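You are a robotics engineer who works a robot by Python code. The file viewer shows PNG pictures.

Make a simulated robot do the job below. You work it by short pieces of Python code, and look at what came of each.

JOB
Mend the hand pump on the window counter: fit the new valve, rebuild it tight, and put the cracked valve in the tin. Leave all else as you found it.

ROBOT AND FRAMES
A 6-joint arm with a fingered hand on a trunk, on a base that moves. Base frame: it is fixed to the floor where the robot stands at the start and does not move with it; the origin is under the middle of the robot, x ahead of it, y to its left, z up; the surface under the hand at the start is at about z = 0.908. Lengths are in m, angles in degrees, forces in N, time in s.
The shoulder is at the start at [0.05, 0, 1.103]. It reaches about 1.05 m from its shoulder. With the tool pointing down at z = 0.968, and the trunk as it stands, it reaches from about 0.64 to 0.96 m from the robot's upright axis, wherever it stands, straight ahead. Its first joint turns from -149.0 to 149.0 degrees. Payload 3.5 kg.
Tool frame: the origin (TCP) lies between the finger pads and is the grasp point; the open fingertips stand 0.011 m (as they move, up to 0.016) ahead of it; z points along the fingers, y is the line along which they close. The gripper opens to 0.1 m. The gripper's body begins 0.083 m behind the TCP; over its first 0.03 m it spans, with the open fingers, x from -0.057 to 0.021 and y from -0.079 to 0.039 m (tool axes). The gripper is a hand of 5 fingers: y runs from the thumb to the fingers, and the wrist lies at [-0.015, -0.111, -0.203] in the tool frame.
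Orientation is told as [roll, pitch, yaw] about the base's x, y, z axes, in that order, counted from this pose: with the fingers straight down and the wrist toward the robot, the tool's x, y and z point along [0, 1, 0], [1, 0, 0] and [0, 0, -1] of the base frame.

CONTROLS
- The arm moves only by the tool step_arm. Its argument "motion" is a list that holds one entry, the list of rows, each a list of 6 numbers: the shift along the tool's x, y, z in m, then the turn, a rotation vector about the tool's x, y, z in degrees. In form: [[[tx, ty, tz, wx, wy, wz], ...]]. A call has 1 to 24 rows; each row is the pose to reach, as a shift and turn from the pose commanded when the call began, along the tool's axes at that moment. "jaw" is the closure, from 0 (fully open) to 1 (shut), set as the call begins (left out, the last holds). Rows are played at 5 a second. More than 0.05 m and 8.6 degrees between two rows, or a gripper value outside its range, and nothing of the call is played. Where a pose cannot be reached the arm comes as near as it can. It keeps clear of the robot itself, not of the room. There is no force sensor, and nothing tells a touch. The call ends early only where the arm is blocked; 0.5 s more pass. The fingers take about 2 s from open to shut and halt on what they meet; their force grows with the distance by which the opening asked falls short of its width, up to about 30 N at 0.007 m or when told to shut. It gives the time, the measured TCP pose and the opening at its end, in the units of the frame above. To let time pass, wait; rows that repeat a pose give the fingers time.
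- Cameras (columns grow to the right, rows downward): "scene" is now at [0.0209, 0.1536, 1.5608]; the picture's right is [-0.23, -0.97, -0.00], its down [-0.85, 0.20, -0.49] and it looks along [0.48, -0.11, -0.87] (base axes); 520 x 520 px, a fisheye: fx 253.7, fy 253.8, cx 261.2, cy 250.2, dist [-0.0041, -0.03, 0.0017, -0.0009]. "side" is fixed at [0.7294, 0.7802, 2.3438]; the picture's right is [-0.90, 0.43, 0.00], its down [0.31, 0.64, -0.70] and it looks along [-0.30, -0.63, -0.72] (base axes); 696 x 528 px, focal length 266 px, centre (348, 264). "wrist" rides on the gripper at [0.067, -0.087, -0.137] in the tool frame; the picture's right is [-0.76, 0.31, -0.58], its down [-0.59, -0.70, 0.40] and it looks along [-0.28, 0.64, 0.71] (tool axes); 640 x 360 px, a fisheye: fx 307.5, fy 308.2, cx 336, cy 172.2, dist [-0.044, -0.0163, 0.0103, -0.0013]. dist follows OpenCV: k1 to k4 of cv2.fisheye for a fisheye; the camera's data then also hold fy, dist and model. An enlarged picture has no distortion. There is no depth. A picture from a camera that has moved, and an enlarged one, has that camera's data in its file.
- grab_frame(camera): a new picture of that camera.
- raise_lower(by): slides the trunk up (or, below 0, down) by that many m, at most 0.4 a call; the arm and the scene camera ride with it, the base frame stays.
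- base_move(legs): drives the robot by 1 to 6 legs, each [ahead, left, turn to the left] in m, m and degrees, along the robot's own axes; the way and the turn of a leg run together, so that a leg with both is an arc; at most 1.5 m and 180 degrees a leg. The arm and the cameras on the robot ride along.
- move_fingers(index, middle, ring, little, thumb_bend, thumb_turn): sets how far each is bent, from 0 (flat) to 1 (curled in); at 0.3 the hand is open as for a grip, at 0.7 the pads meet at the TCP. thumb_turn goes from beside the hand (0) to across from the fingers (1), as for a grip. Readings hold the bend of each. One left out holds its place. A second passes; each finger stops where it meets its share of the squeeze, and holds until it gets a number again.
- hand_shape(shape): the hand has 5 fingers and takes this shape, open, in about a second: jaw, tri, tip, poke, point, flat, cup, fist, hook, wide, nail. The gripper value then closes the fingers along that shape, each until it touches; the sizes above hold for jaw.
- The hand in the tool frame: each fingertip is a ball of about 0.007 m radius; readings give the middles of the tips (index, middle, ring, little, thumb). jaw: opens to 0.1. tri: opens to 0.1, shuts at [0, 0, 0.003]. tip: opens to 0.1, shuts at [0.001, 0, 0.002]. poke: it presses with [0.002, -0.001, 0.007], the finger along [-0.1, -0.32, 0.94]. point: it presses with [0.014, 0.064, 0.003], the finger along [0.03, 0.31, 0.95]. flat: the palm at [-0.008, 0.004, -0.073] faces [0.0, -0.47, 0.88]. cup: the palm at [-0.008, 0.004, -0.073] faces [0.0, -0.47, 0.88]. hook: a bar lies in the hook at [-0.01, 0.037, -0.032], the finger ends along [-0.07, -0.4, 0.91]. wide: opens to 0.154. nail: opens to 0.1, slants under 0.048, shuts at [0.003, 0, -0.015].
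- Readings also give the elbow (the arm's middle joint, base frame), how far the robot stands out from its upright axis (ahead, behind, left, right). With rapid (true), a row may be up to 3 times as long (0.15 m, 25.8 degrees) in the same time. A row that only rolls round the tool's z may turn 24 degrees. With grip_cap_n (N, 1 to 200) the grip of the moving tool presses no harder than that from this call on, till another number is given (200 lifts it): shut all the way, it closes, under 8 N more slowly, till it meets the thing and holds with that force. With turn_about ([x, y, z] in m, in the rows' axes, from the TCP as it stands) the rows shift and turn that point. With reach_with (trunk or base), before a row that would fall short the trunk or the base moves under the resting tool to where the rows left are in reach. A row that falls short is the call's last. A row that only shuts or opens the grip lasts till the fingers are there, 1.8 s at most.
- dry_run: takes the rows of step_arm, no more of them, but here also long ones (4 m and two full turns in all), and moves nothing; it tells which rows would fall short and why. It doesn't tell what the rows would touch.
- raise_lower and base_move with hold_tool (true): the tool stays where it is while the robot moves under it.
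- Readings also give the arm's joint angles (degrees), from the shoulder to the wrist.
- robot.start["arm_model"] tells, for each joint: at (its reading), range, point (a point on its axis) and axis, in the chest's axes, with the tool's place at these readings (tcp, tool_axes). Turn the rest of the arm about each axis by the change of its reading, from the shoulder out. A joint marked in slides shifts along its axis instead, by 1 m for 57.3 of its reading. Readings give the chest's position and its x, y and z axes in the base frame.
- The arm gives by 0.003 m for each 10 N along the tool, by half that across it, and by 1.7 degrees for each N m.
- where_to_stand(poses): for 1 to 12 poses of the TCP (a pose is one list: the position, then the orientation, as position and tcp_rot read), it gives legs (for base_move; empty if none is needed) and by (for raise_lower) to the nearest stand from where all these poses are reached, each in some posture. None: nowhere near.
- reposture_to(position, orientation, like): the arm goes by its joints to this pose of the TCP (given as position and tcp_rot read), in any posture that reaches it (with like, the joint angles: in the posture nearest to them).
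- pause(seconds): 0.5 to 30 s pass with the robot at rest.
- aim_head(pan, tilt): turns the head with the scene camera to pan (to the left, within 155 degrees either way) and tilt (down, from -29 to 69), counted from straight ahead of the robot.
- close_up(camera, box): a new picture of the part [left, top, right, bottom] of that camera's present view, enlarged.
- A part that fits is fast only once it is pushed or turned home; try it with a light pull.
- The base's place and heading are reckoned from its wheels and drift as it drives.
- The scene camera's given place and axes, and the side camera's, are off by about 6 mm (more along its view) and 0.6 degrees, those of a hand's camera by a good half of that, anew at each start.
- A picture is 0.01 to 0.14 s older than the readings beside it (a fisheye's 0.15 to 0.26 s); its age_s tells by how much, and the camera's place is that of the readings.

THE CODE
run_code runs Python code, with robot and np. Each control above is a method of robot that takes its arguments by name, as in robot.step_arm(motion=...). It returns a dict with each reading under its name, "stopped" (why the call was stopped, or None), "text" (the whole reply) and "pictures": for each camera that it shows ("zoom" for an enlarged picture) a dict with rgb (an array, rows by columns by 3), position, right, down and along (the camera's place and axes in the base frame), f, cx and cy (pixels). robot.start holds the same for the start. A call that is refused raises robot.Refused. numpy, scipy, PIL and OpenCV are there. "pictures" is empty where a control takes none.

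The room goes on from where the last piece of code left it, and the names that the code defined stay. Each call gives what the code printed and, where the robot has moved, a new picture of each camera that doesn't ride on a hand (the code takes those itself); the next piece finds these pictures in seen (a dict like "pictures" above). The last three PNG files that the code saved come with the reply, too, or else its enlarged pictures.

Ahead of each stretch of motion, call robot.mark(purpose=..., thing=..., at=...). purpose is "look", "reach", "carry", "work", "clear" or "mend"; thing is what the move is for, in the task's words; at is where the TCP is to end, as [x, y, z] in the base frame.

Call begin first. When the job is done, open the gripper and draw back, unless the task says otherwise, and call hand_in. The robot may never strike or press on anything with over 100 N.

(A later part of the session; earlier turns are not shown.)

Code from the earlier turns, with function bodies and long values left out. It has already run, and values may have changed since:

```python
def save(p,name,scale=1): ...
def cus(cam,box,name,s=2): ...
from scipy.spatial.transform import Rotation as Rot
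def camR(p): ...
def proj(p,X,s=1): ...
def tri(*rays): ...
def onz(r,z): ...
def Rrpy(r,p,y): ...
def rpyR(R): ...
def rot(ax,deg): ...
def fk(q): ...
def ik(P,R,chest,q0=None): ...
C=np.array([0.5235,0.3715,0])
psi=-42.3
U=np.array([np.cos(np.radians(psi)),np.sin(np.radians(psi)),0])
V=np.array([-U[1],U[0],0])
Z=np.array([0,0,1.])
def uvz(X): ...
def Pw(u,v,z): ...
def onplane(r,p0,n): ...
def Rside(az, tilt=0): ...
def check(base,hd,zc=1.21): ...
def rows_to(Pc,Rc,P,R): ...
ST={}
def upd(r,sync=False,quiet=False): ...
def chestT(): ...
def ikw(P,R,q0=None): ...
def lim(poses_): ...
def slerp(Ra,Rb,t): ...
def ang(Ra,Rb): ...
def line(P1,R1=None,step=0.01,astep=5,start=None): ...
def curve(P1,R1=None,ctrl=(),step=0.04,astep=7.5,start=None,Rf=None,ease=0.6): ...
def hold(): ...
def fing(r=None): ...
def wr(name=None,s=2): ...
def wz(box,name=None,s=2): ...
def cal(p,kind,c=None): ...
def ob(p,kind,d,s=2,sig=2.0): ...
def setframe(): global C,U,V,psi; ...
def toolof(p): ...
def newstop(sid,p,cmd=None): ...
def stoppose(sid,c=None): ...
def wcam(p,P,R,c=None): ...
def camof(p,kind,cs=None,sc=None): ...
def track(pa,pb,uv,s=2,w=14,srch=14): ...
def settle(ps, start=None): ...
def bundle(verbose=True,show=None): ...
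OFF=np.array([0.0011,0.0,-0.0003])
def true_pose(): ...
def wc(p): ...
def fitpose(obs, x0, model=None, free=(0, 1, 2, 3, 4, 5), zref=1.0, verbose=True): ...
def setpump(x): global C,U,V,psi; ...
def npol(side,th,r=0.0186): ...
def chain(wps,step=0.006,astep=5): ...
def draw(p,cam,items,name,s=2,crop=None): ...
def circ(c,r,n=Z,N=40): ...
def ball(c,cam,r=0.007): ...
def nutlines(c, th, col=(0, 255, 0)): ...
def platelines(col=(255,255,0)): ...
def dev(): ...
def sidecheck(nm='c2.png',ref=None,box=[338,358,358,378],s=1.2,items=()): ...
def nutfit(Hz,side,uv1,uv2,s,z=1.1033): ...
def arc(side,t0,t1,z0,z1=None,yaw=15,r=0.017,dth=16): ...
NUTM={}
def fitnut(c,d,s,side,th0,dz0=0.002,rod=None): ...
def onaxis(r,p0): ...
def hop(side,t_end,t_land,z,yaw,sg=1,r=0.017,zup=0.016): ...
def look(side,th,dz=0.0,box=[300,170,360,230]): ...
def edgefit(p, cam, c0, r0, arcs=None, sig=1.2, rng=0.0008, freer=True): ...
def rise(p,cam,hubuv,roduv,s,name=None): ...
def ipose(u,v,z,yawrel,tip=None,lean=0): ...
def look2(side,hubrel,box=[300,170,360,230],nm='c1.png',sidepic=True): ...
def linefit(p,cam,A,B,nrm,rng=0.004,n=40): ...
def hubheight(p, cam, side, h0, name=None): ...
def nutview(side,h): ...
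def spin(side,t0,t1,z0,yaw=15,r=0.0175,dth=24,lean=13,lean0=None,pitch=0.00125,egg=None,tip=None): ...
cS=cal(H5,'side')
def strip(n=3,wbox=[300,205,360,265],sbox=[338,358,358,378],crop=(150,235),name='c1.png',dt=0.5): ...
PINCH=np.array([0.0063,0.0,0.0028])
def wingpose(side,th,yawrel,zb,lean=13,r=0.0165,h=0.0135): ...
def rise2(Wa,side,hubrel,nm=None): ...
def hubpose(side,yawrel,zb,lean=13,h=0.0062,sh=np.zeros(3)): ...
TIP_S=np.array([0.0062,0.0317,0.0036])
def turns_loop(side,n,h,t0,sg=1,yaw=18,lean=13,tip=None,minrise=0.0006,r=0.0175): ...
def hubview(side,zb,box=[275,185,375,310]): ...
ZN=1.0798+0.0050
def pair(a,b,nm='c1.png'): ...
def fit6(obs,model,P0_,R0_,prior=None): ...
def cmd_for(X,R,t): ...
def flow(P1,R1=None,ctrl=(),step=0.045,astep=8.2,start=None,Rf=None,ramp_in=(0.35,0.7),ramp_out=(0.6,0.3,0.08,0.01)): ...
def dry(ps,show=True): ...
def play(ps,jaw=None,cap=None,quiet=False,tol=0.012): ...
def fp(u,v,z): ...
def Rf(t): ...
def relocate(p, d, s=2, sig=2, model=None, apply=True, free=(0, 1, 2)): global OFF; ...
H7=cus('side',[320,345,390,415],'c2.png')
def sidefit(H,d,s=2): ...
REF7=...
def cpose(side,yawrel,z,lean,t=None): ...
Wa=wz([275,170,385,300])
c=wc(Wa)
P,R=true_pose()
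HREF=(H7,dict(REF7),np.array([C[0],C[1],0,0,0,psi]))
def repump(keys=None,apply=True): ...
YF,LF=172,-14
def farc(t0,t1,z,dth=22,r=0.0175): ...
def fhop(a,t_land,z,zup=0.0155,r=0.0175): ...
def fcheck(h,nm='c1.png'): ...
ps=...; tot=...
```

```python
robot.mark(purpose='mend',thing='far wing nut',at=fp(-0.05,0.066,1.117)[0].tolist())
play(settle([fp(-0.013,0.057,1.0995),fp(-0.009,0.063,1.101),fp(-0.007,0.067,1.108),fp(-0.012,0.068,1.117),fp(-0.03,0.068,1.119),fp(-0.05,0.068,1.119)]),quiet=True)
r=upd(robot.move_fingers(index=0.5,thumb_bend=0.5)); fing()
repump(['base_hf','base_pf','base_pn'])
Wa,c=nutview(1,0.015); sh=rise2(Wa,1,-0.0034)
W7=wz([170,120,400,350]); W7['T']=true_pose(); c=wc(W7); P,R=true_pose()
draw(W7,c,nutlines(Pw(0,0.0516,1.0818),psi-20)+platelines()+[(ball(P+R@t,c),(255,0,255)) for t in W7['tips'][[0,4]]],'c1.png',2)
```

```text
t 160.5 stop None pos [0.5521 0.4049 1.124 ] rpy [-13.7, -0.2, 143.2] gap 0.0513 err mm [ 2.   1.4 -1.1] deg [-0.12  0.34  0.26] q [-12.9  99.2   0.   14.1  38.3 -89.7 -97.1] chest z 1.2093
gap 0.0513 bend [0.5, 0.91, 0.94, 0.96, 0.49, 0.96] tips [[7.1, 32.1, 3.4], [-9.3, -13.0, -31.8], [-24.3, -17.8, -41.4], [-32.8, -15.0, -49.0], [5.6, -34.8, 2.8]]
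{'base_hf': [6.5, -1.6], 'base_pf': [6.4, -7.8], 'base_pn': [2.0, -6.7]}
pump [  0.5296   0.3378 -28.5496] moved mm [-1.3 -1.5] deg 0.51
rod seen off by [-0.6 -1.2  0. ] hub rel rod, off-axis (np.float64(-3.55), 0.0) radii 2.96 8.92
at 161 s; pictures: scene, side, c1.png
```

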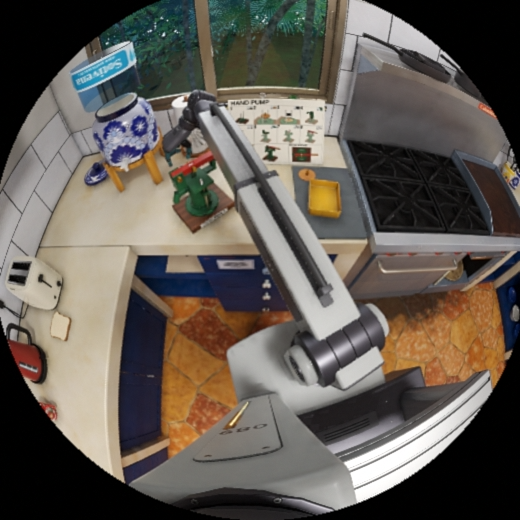

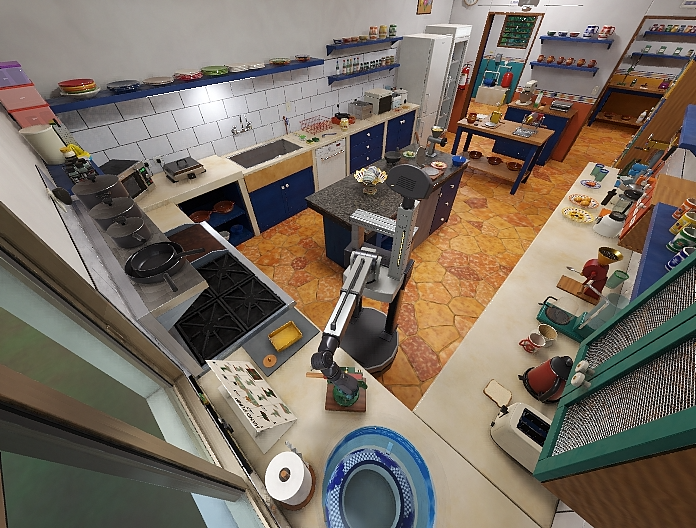

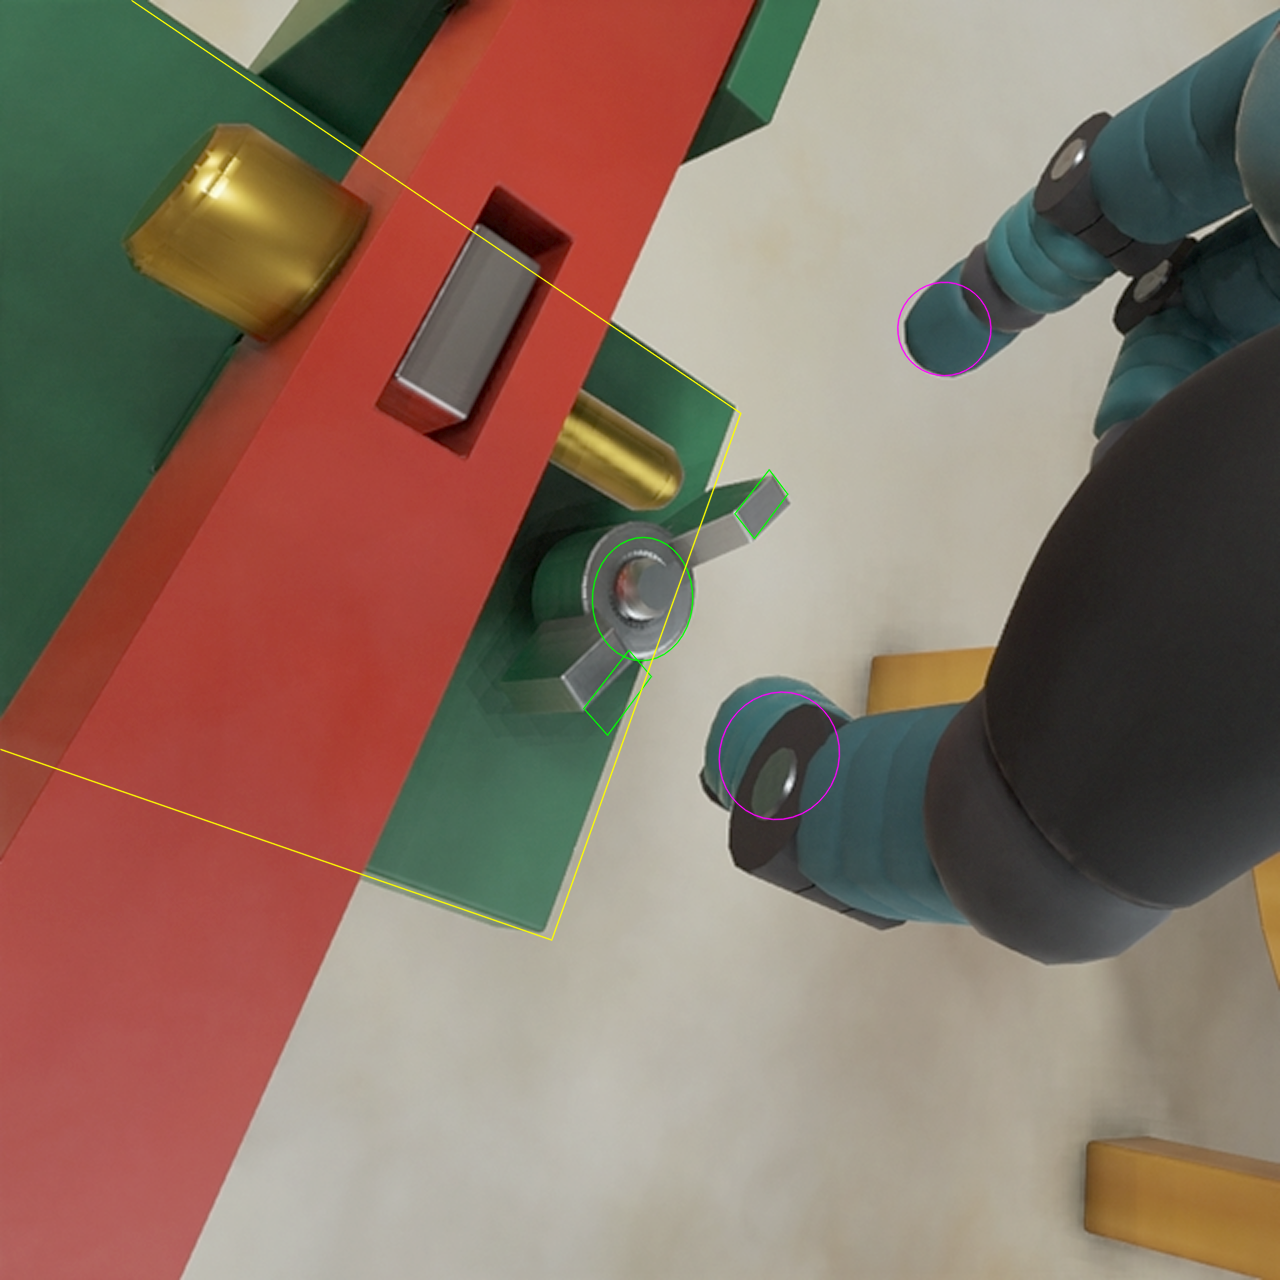

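```python
OFF=OFF-sh*0.7
TIP_T=np.array([0.0060,-0.0337,0.0032]); RT=0.0192
def fp(u,v,z): return ipose(u,v,z,YF,tip=TIP_T,lean=LF)
def fcheck(h,nm='c1.png',th=37):
    t=np.array(ST['r']['fingertips'][4]); print('tip',(t*1000).round(1),end=' ')
    Wa,c=nutview(1,h); ST['Wa']=Wa; s=rise2(Wa,1,h-0.0184)
    draw(Wa,c,nutlines(Pw(0,0.0516,1.0798+h-0.013),psi+th),nm,1); return max(np.linalg.norm(t-TIP_T),np.linalg.norm(s)+0.001)
robot.mark(purpose='work',thing='far wing nut',at=fp(*npol(1,183,RT),1.1)[0].tolist())
z=1.0978+0.0019
ps=[fp(*npol(1,45,0.02),1.112),fp(*npol(1,60,RT),1.104),fp(*npol(1,80,RT),z)]+farc(80,183,z,r=RT); tot=577.
z=1.0978+0.00125*tot/360
ps+=fhop(npol(1,179,RT),-13,z,r=RT,zup=0.017)
if dry(ps):
    play(ps[:9]+[ps[8]] if False else ps,quiet=True)
    print('expect',round(-5.38+1.25*tot/360,2),end=' '); fcheck(0.013+0.00125*tot/360); dev()
    repump(['base_hf','base_pf','base_pn'],apply=False)
```

```text
every row is in reach
expect -3.38 tip [  5.6 -34.8   2.8] rod seen off by [-0.  -0.4  0. ] hub rel rod, off-axis (np.float64(-3.33), 0.03) radii 2.92 8.88
dev reading [ 2.2 -2.4  1.2] dev cam [ 3.9 -0.3  1.5]
{'base_hf': [6.6, -1.6], 'base_pf': [6.5, -7.8], 'base_pn': [2.1, -6.8]}
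pump [  0.5296   0.3378 -28.5502] moved mm [-0. -0.] deg -0.0
at 164 s; pictures: scene, side, c1.png
```

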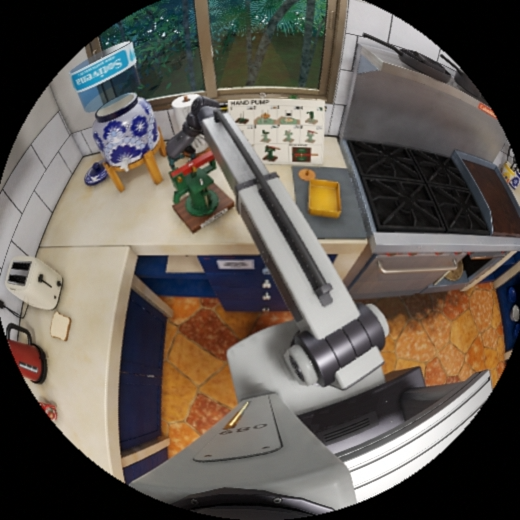

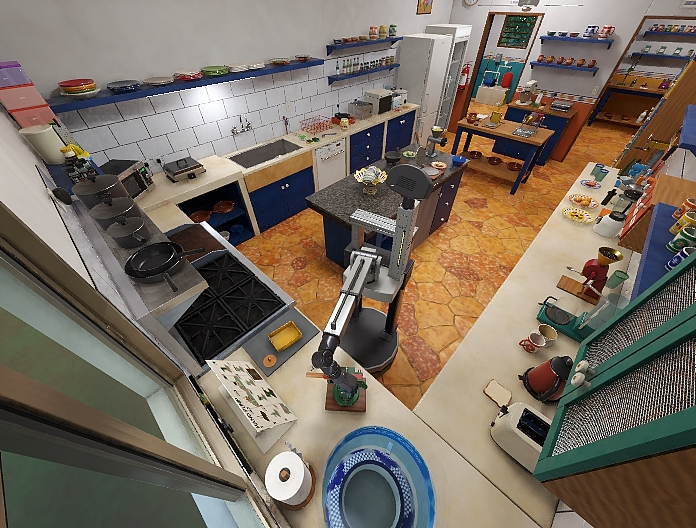

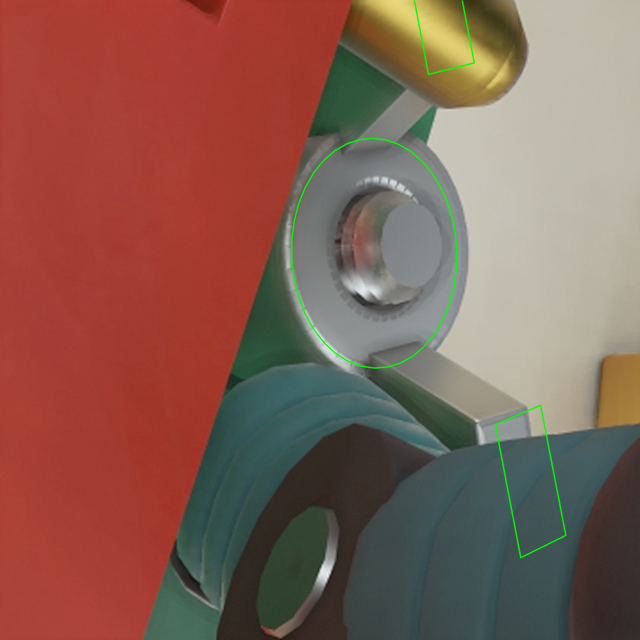

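```python
for i in range(4):
    z=1.0978+0.00125*tot/360; tot+=180
    ps=farc(-13,183,z+0.0003,r=RT)+fhop(npol(1,179,RT),-13,z+0.0006,r=RT,zup=0.017)
    play(ps,quiet=True)
    print('expect',round(-5.38+1.25*tot/360,2),end=' ')
    if fcheck(0.013+0.00125*tot/360)>0.0035: print('halt'); break
repump(['base_hf','base_pf','base_pn'],apply=False); print(tot)
```

```text
expect -2.75 tip [  6.5 -33.3   4. ] rod seen off by [0. 0. 0.] hub rel rod, off-axis (np.float64(-2.65), 0.0) radii 2.95 8.92
expect -2.13 tip [  5.1 -33.8   3. ] rod seen off by [-0.   0.6  0. ] hub rel rod, off-axis (np.float64(-2.18), 0.03) radii 2.98 8.87
expect -1.5 tip [  5.1 -33.8   3. ] rod seen off by [-0.2 -1.2  0. ] hub rel rod, off-axis (np.float64(-1.48), 0.03) radii 2.94 8.88
expect -0.88 tip [  5.1 -33.8   3. ] rod seen off by [0.2 0.6 0. ] hub rel rod, off-axis (np.float64(-0.82), 0.01) radii 2.96 8.97
{'base_hf': [6.7, -1.7], 'base_pf': [6.5, -7.8], 'base_pn': [2.1, -6.8]}
pump [  0.5296   0.3378 -28.553 ] moved mm [-0. -0.] deg -0.0
1297.0
at 178 s; pictures: scene, side, c1.png
```

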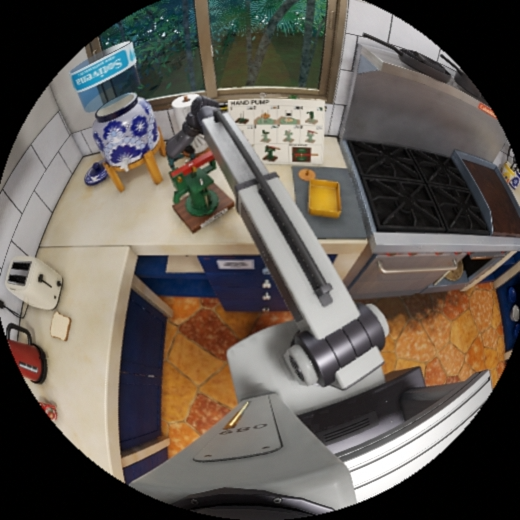

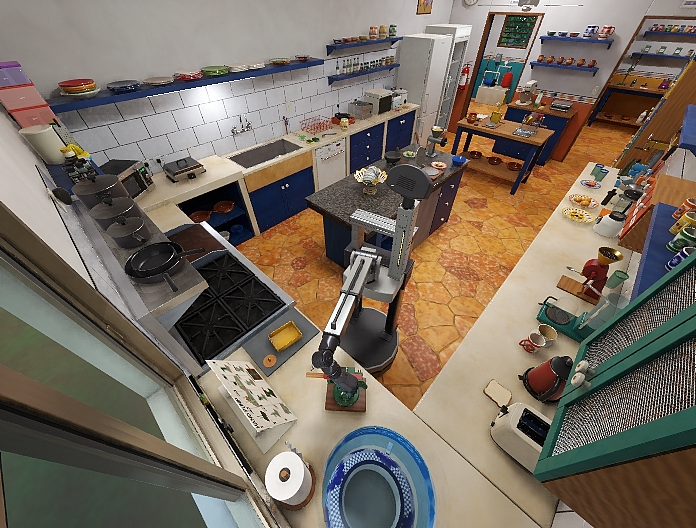

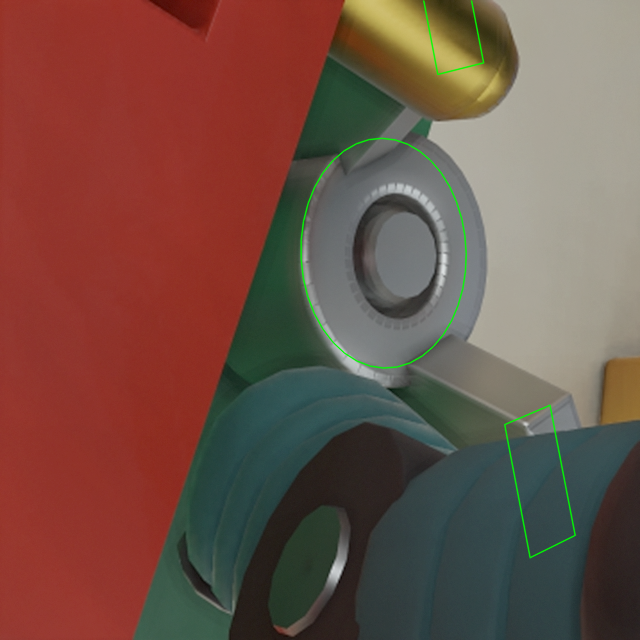

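```python
z=1.0978+0.0046
ps=farc(-13,186,z,r=RT)
a=np.array(npol(1,180,RT))
g1=cpose(1,150,1.121,-8)
up=[fp(*(a+[0,0.002]),z+0.008),fp(*(a+[0.002,0.005]),z+0.017)]
ps+=up+flow(*g1,ctrl=[up[-1][0]+0.02*U+0.006*V+0.003*Z],start=up[-1],step=0.014,astep=7,ramp_in=(),ramp_out=(0.5,))
robot.mark(purpose='reach',thing='far wing nut',at=cpose(1,150,ZN+0.0065,-8)[0].tolist())
if dry(ps[-10:]):
    play(ps,quiet=True)
    r=upd(robot.move_fingers(index=0.585,thumb_bend=0.585),quiet=True); fing()
    Wa,c=nutview(1,0.018); sh=rise2(Wa,1,-0.0004)
    W7=wz([250,160,390,300]); W7['T']=true_pose(); c=wc(W7); P,R=true_pose()
    draw(W7,c,nutlines(Pw(0,0.0516,ZN),psi+42)+platelines()+[(ball(P+R@t,c),(255,0,255)) for t in W7['tips'][[0,4]]],'c1.png',1.5)
    repump(['base_hf','base_pf','base_pn'],apply=False)
```

```text
every row is in reach
gap 0.0305 bend [0.58, 0.91, 0.94, 0.96, 0.58, 0.97] tips [[5.8, 22.3, 4.0], [-9.3, -13.0, -31.8], [-24.3, -17.8, -41.4], [-32.8, -15.0, -49.0], [5.8, -23.1, 2.6]]
rod seen off by [ 0.4 -0.8  0. ] hub rel rod, off-axis (np.float64(-0.91), 0.06) radii 2.94 8.91
{'base_hf': [6.7, -1.6], 'base_pf': [6.6, -7.8], 'base_pn': [2.1, -6.8]}
pump [  0.5296   0.3378 -28.5499] moved mm [-0. -0.] deg -0.0
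at 183 s; pictures: scene, side, c1.png
```

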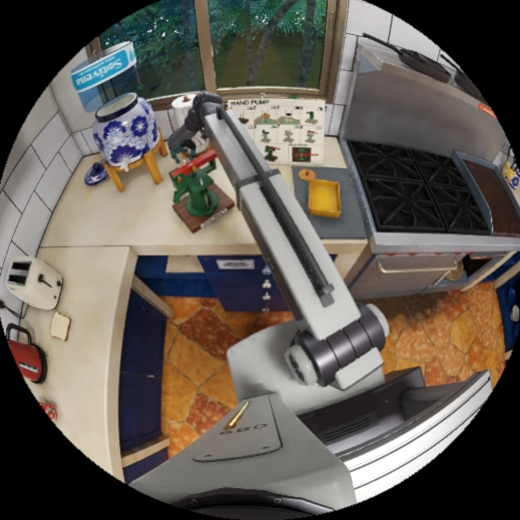

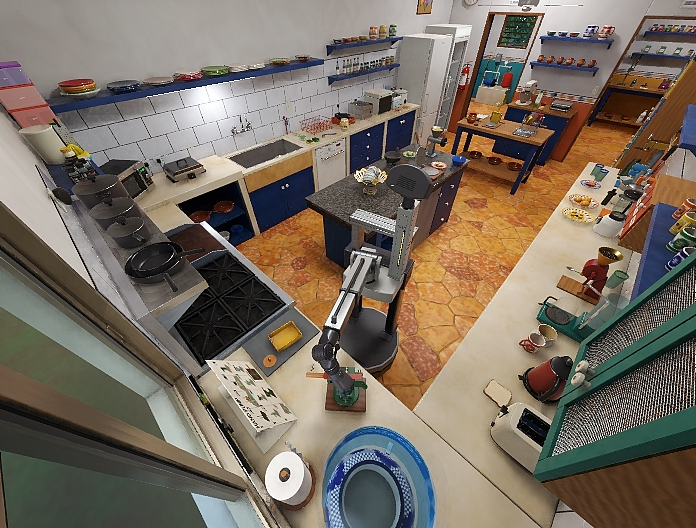

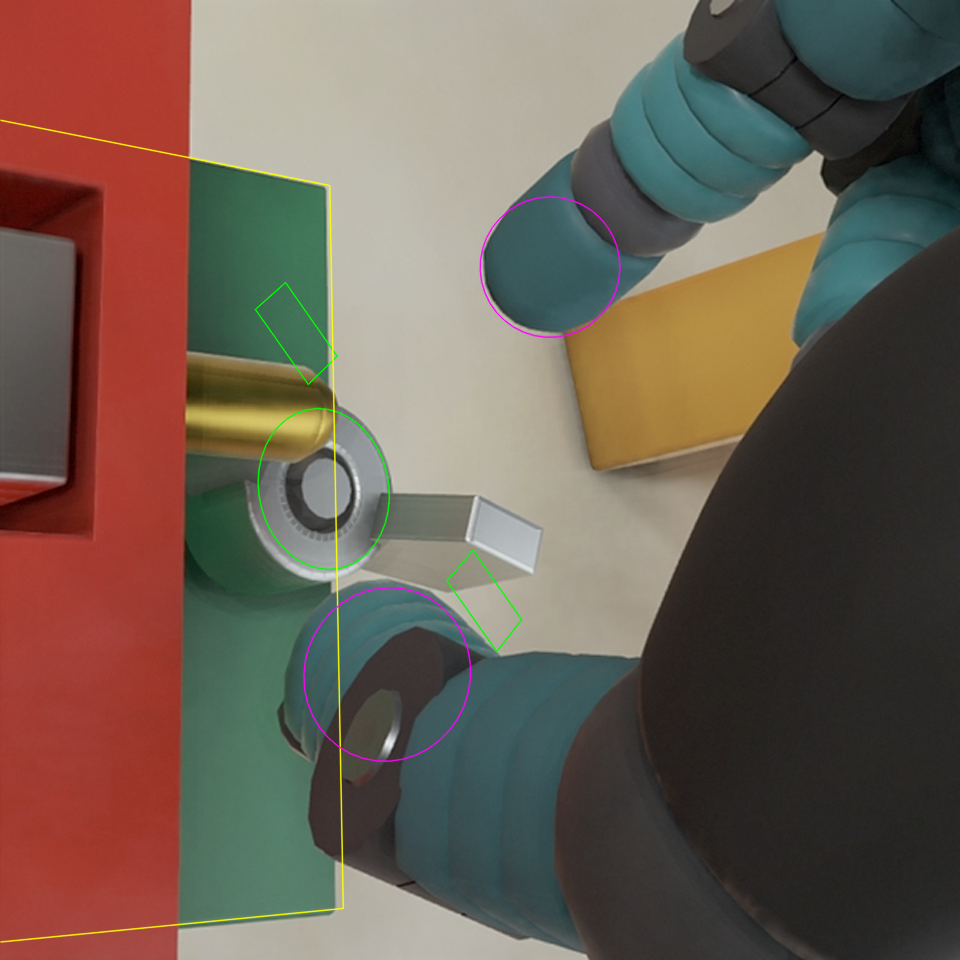

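```python
OFF=OFF-sh*0.7
g=cpose(1,152,ZN+0.0058,-8)
play(settle(line(*g,step=0.01)),quiet=True)
Wa,c=nutview(1,0.018); sh=rise2(Wa,1,-0.0006); dev()
r=upd(robot.move_fingers(index=0.665,thumb_bend=0.648),quiet=True); fing()
Wg=wz([275,185,375,310]); Wg['T']=true_pose()
robot.mark(purpose='carry',thing='far wing nut',at=[0.70,0.16,0.915])
play(settle([cpose(1,152,ZN+0.0058+0.003,-8),cpose(1,150,ZN+0.0058+0.006,-8),cpose(1,146,ZN+0.0058+0.009,-8)]),quiet=True); fing(); dev()
Wa=wz([275,185,375,310]); Wa['T']=true_pose(); pair(Wg,Wa)
```

```text
rod seen off by [-0.4 -0.4  0. ] hub rel rod, off-axis (np.float64(-0.77), 0.11) radii 2.92 8.88
dev reading [ 1.7 -4.7 -0.5] dev cam [ 3.2 -2.7 -0.4]
gap 0.0134 bend [0.67, 0.91, 0.94, 0.96, 0.64, 0.98] tips [[5.9, 11.6, 2.9], [-9.3, -13.0, -31.8], [-24.3, -17.8, -41.4], [-32.8, -15.0, -49.0], [5.9, -16.5, 2.7]]
gap 0.0138 bend [0.67, 0.91, 0.94, 0.96, 0.64, 0.98] tips [[3.8, 12.3, 2.8], [-9.3, -13.0, -31.8], [-24.3, -17.8, -41.4], [-32.8, -15.0, -49.0], [5.9, -16.5, 2.7]]
dev reading [-0.  -2.5  0. ] dev cam [ 0.9 -2.2  0.9]
at 187 s; pictures: scene, side, c1.png
```

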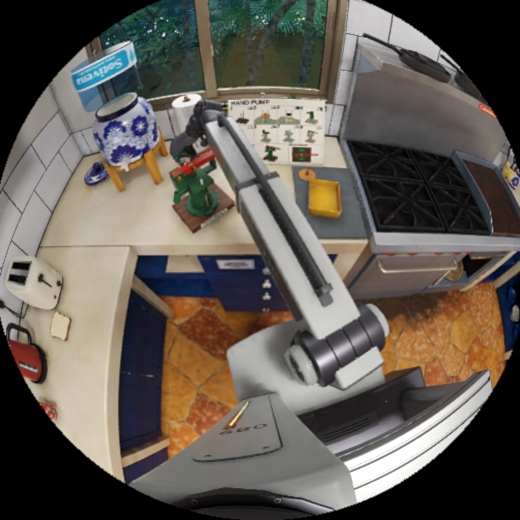

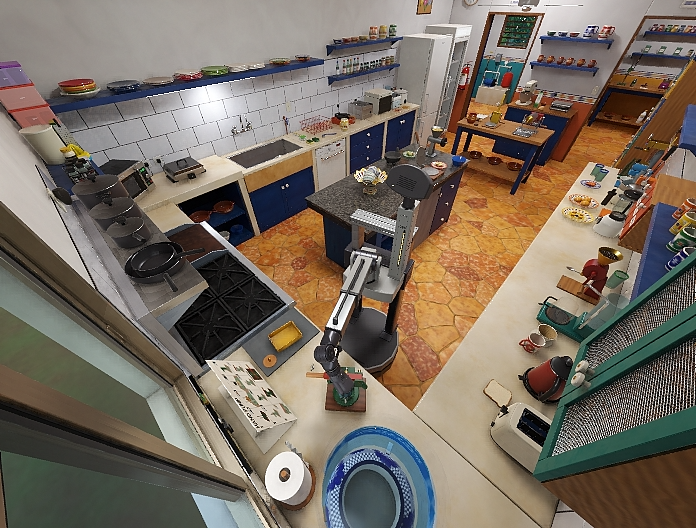

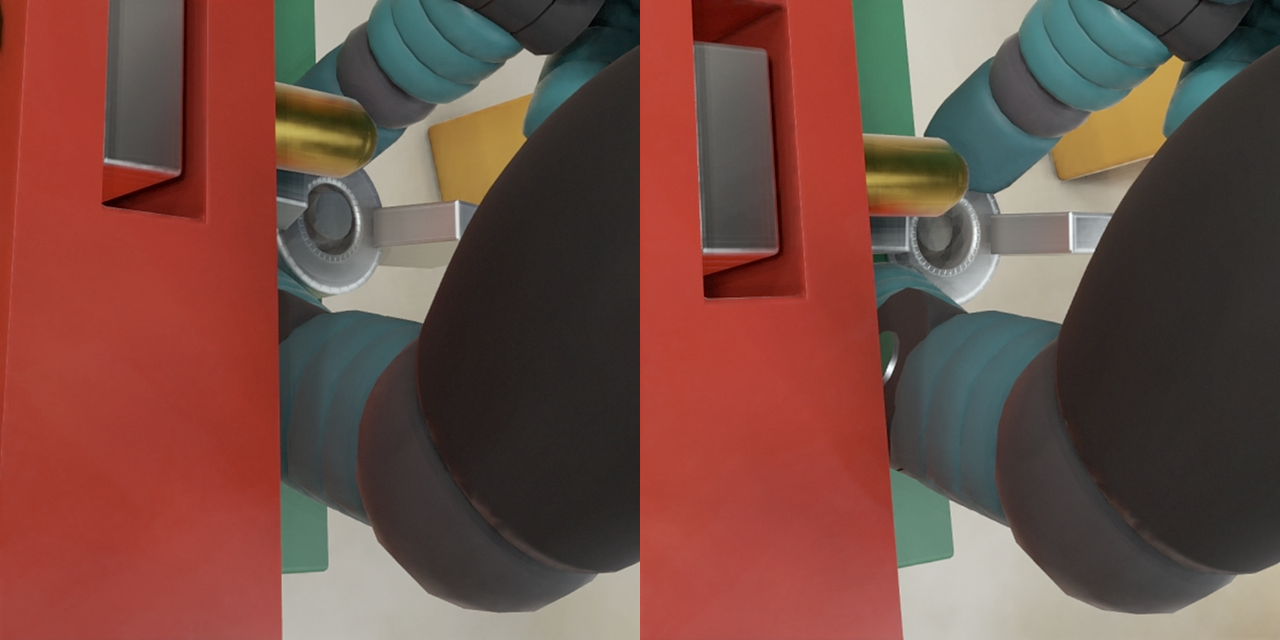

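```python
import inspect
r=robot.grab_frame(camera='side'); ps_=r['pictures']['side']; save(ps_,'side.png',2)
r=robot.grab_frame(camera='wrist'); pw_=r['pictures']['wrist']; save(pw_,'wrist.png',2)
p=cus('side',[230,300,450,465],'sidez.png',2)
```

```text
at 187 s; pictures: side.png, wrist.png, sidez.png
```

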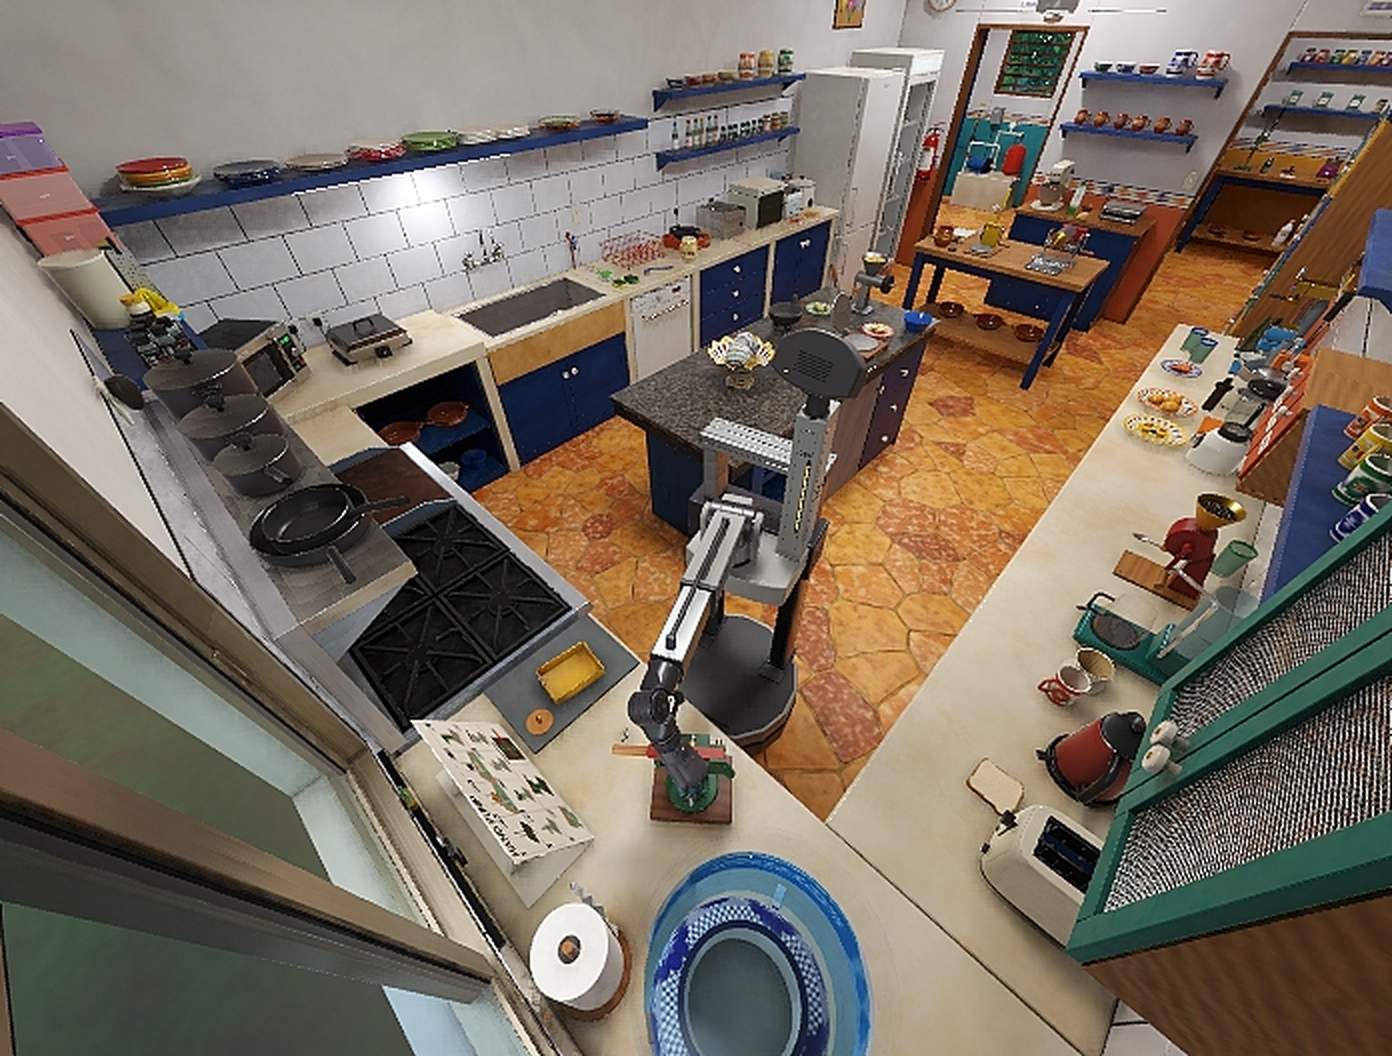

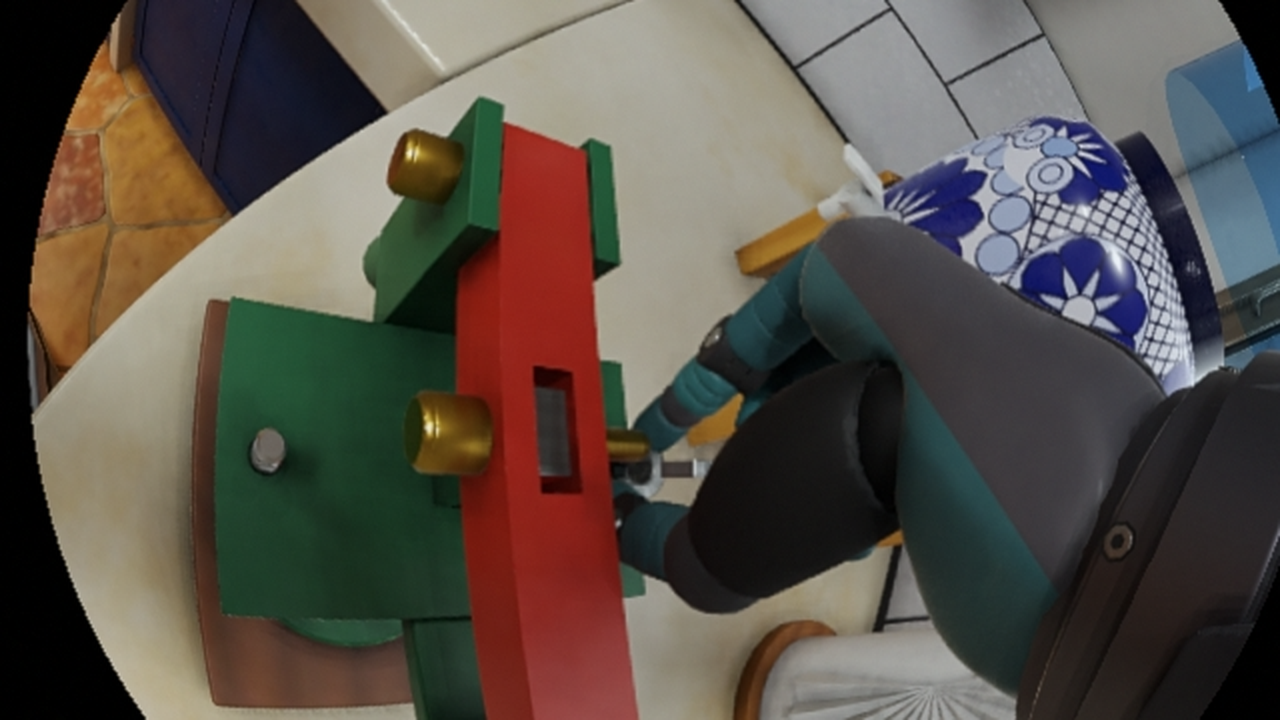

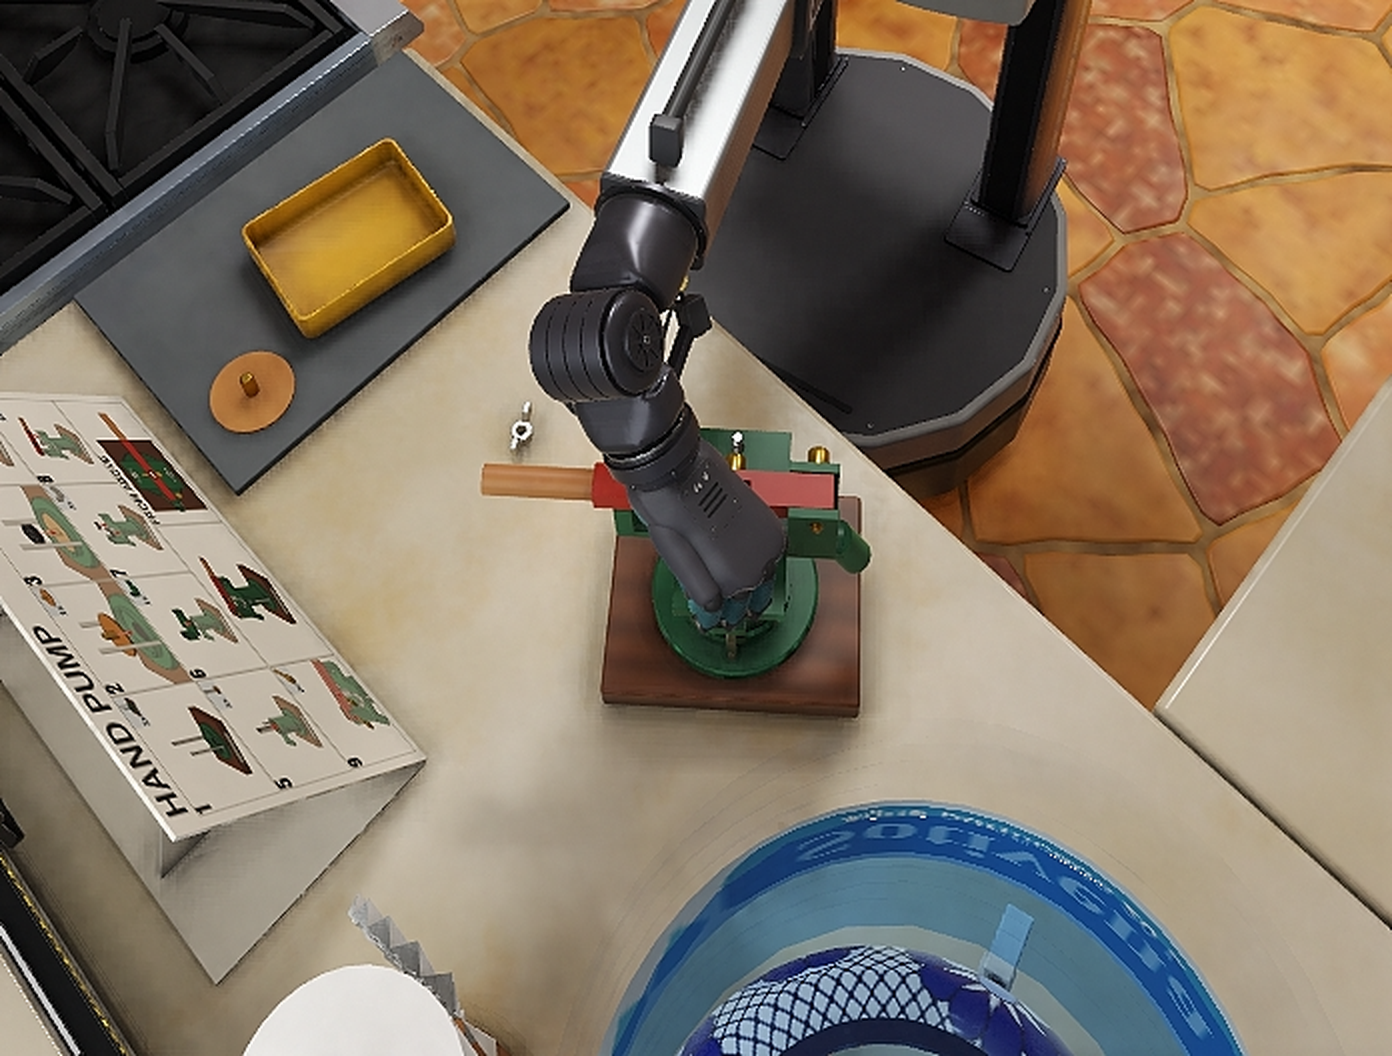

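```python
Wa=wz([280,190,370,280],'wz.png',1); Wa['T']=true_pose()
c=wc(Wa)
P,R=true_pose(); print(uvz(P+R@PINCH))
p=cus('side',[335,380,380,414],'sidez.png',1)
```

```text
[0.     0.0516 1.0996]
at 187 s; pictures: wz.png, sidez.png
```

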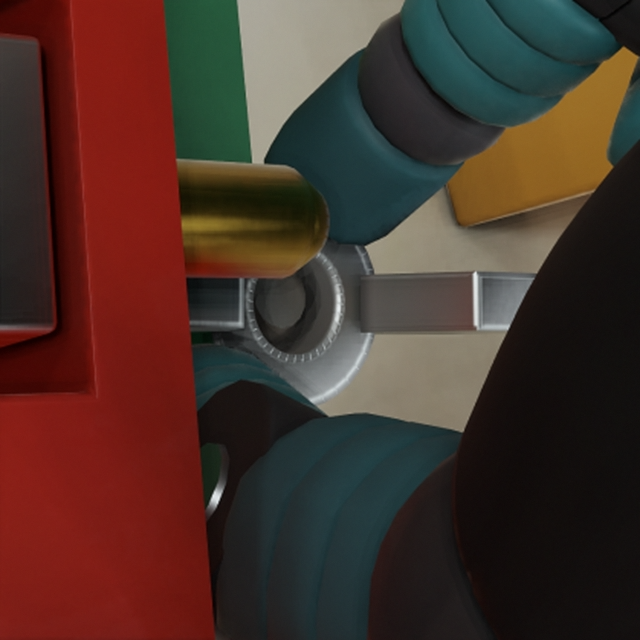

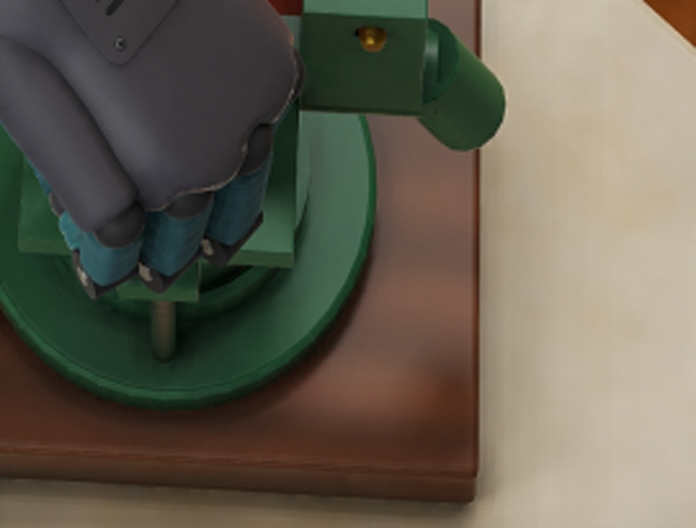

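```python
print('cam uvz',uvz(c['position']))
from scipy.optimize import least_squares
# observed points (zoom px): hub hole centre at top, outer wing inner-top edge corners
obs={'hubtop':(295,307),'w_in_a':(476,272),'w_in_b':(476,330),'root_a':(362,277),'root_b':(362,331)}
def mdl(x):
    cc=Pw(x[0],0.0516+x[1],x[2]); th=np.radians(psi+x[3]); a=np.array([np.cos(th),np.sin(th),0]); b=np.cross(Z,a)
    return {'hubtop':cc+0.013*Z,'w_in_a':cc+0.0119*a+0.0023*b+0.0235*Z,'w_in_b':cc+0.0119*a-0.0023*b+0.0235*Z}
def res(x):
    m=mdl(x); return np.concatenate([proj(c,m[k])[0]-obs[k] for k in m]+[[x[1]*3000]])
s=least_squares(res,[0,0,1.092,70]); print(s.x,s.fun.round(1))
cc=Pw(s.x[0],0.0516+s.x[1],s.x[2])
items=nutlines(cc,psi+s.x[3])+[(circ(Pw(0,0.0516,1.0984),0.003),(255,0,0)),(circ(Pw(0,0.032,1.126),0.003,V),(0,0,255)),(circ(Pw(0,0.0117,1.126),0.003,V),(0,0,255))]
draw(Wa,c,items,'wz.png',1)
```

```text
cam uvz [ 0.0255 -0.0644  1.235 ]
[ 0.0034  0.0003  1.0885 83.5915] [-2.5 -0.2 -0.2  2.4  2.5 -2.1  0.9]
at 187 s; pictures: wz.png
```

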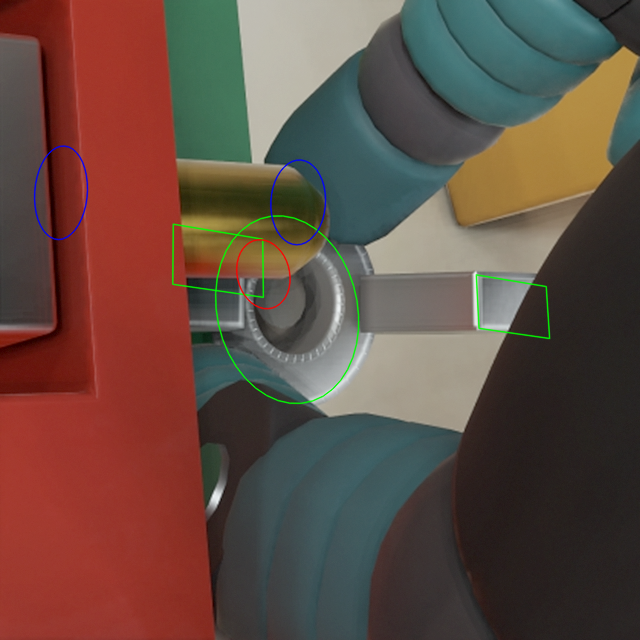

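```python
obs={'hubtop':(295,307),'oa':(476,272),'ob':(476,330),'ia':(243,279),'ib':(243,331)}
def mdl(x):
    cc=Pw(x[0],0.0516+x[1],x[2]); th=np.radians(psi+x[3]); a=np.array([np.cos(th),np.sin(th),0]); b=np.cross(Z,a)
    return {'hubtop':cc+0.013*Z,'oa':cc+0.0119*a+0.0023*b+0.0235*Z,'ob':cc+0.0119*a-0.0023*b+0.0235*Z,'ia':cc-0.0119*a+0.0023*b+0.0235*Z,'ib':cc-0.0119*a-0.0023*b+0.0235*Z}
def res(x):
    m=mdl(x); return np.concatenate([proj(c,m[k])[0]-obs[k] for k in m]+[[x[1]*1000]])
s=least_squares(res,[0,0,1.092,90]); print(s.x,s.fun.round(1))
print('rod top on z plane',uvz(onz(c,(281,300),1.0984)) if 1 else '')
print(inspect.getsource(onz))
cc=Pw(s.x[0],0.0516+s.x[1],s.x[2])
items=nutlines(cc,psi+s.x[3])+[(circ(Pw(0,0.0516,1.0984),0.003),(255,0,0)),(circ(Pw(0,0.032,1.126),0.0035,V),(0,0,255)),(circ(Pw(0,0.0117,1.126),0.0035,V),(0,0,255))]
draw(Wa,c,items,'wz.png',1)
```

```text
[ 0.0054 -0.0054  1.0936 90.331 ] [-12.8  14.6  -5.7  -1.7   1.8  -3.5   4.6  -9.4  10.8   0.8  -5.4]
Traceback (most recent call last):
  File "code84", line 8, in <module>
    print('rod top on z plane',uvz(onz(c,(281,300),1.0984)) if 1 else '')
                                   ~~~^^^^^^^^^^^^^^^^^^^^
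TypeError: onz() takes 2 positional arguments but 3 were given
at 187 s; pictures: none, as the robot has not moved
```

```python
print(NUTM)
W2=wz([305,215,350,250],'wz2.png',2)
def mdl(x):
    cc=Pw(x[0],0.0516+x[1],x[2]); th=np.radians(psi+x[3]); Rt=Rot.from_rotvec(np.radians(x[4])*U+np.radians(x[5])*V).as_matrix()
    a=Rt@np.array([np.cos(th),np.sin(th),0]); z=Rt@Z; b=np.cross(z,a)
    return {'hubtop':cc+0.013*z,'oa':cc+0.0119*a+0.0023*b+0.0235*z,'ob':cc+0.0119*a-0.0023*b+0.0235*z,'ia':cc-0.0119*a+0.0023*b+0.0235*z,'ib':cc-0.0119*a-0.0023*b+0.0235*z}
def res(x):
    m=mdl(x); return np.concatenate([proj(c,m[k])[0]-obs[k] for k in m]+[[x[1]*1000,x[4]*0.1,x[5]*0.1]])
s=least_squares(res,[0,0,1.092,90,0,0]); print(s.x,s.fun.round(1))
```

```text
{'ail': array([0.0119, 0.0023, 0.0235]), 'aol': array([0.0207, 0.0023, 0.0235]), 'aor': array([ 0.0207, -0.0023,  0.0235]), 'air': array([ 0.0119, -0.0023,  0.0235]), 'a': array([0.0163, 0.    , 0.0235]), 'bil': array([-0.0119, -0.0023,  0.0235]), 'bol': array([-0.0207, -0.0023,  0.0235]), 'bor': array([-0.0207,  0.0023,  0.0235]), 'bir': array([-0.0119,  0.0023,  0.0235]), 'b': array([-0.0163,  0.    ,  0.0235]), 'hub': array([0.   , 0.   , 0.013]), 'all': array([0.0207, 0.0023, 0.009 ]), 'alr': array([ 0.0207, -0.0023,  0.009 ]), 'bll': array([-0.0207, -0.0023,  0.009 ]), 'blr': array([-0.0207,  0.0023,  0.009 ])}
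[ 0.0014  0.0031  1.0874 89.9115  6.6735  7.8445] [-1.5 -0.3 -0.4  1.9  1.6 -1.6 -0.3 -3.7  0.4  3.6  3.1  0.7  0.8]
at 187 s; pictures: wz2.png
```

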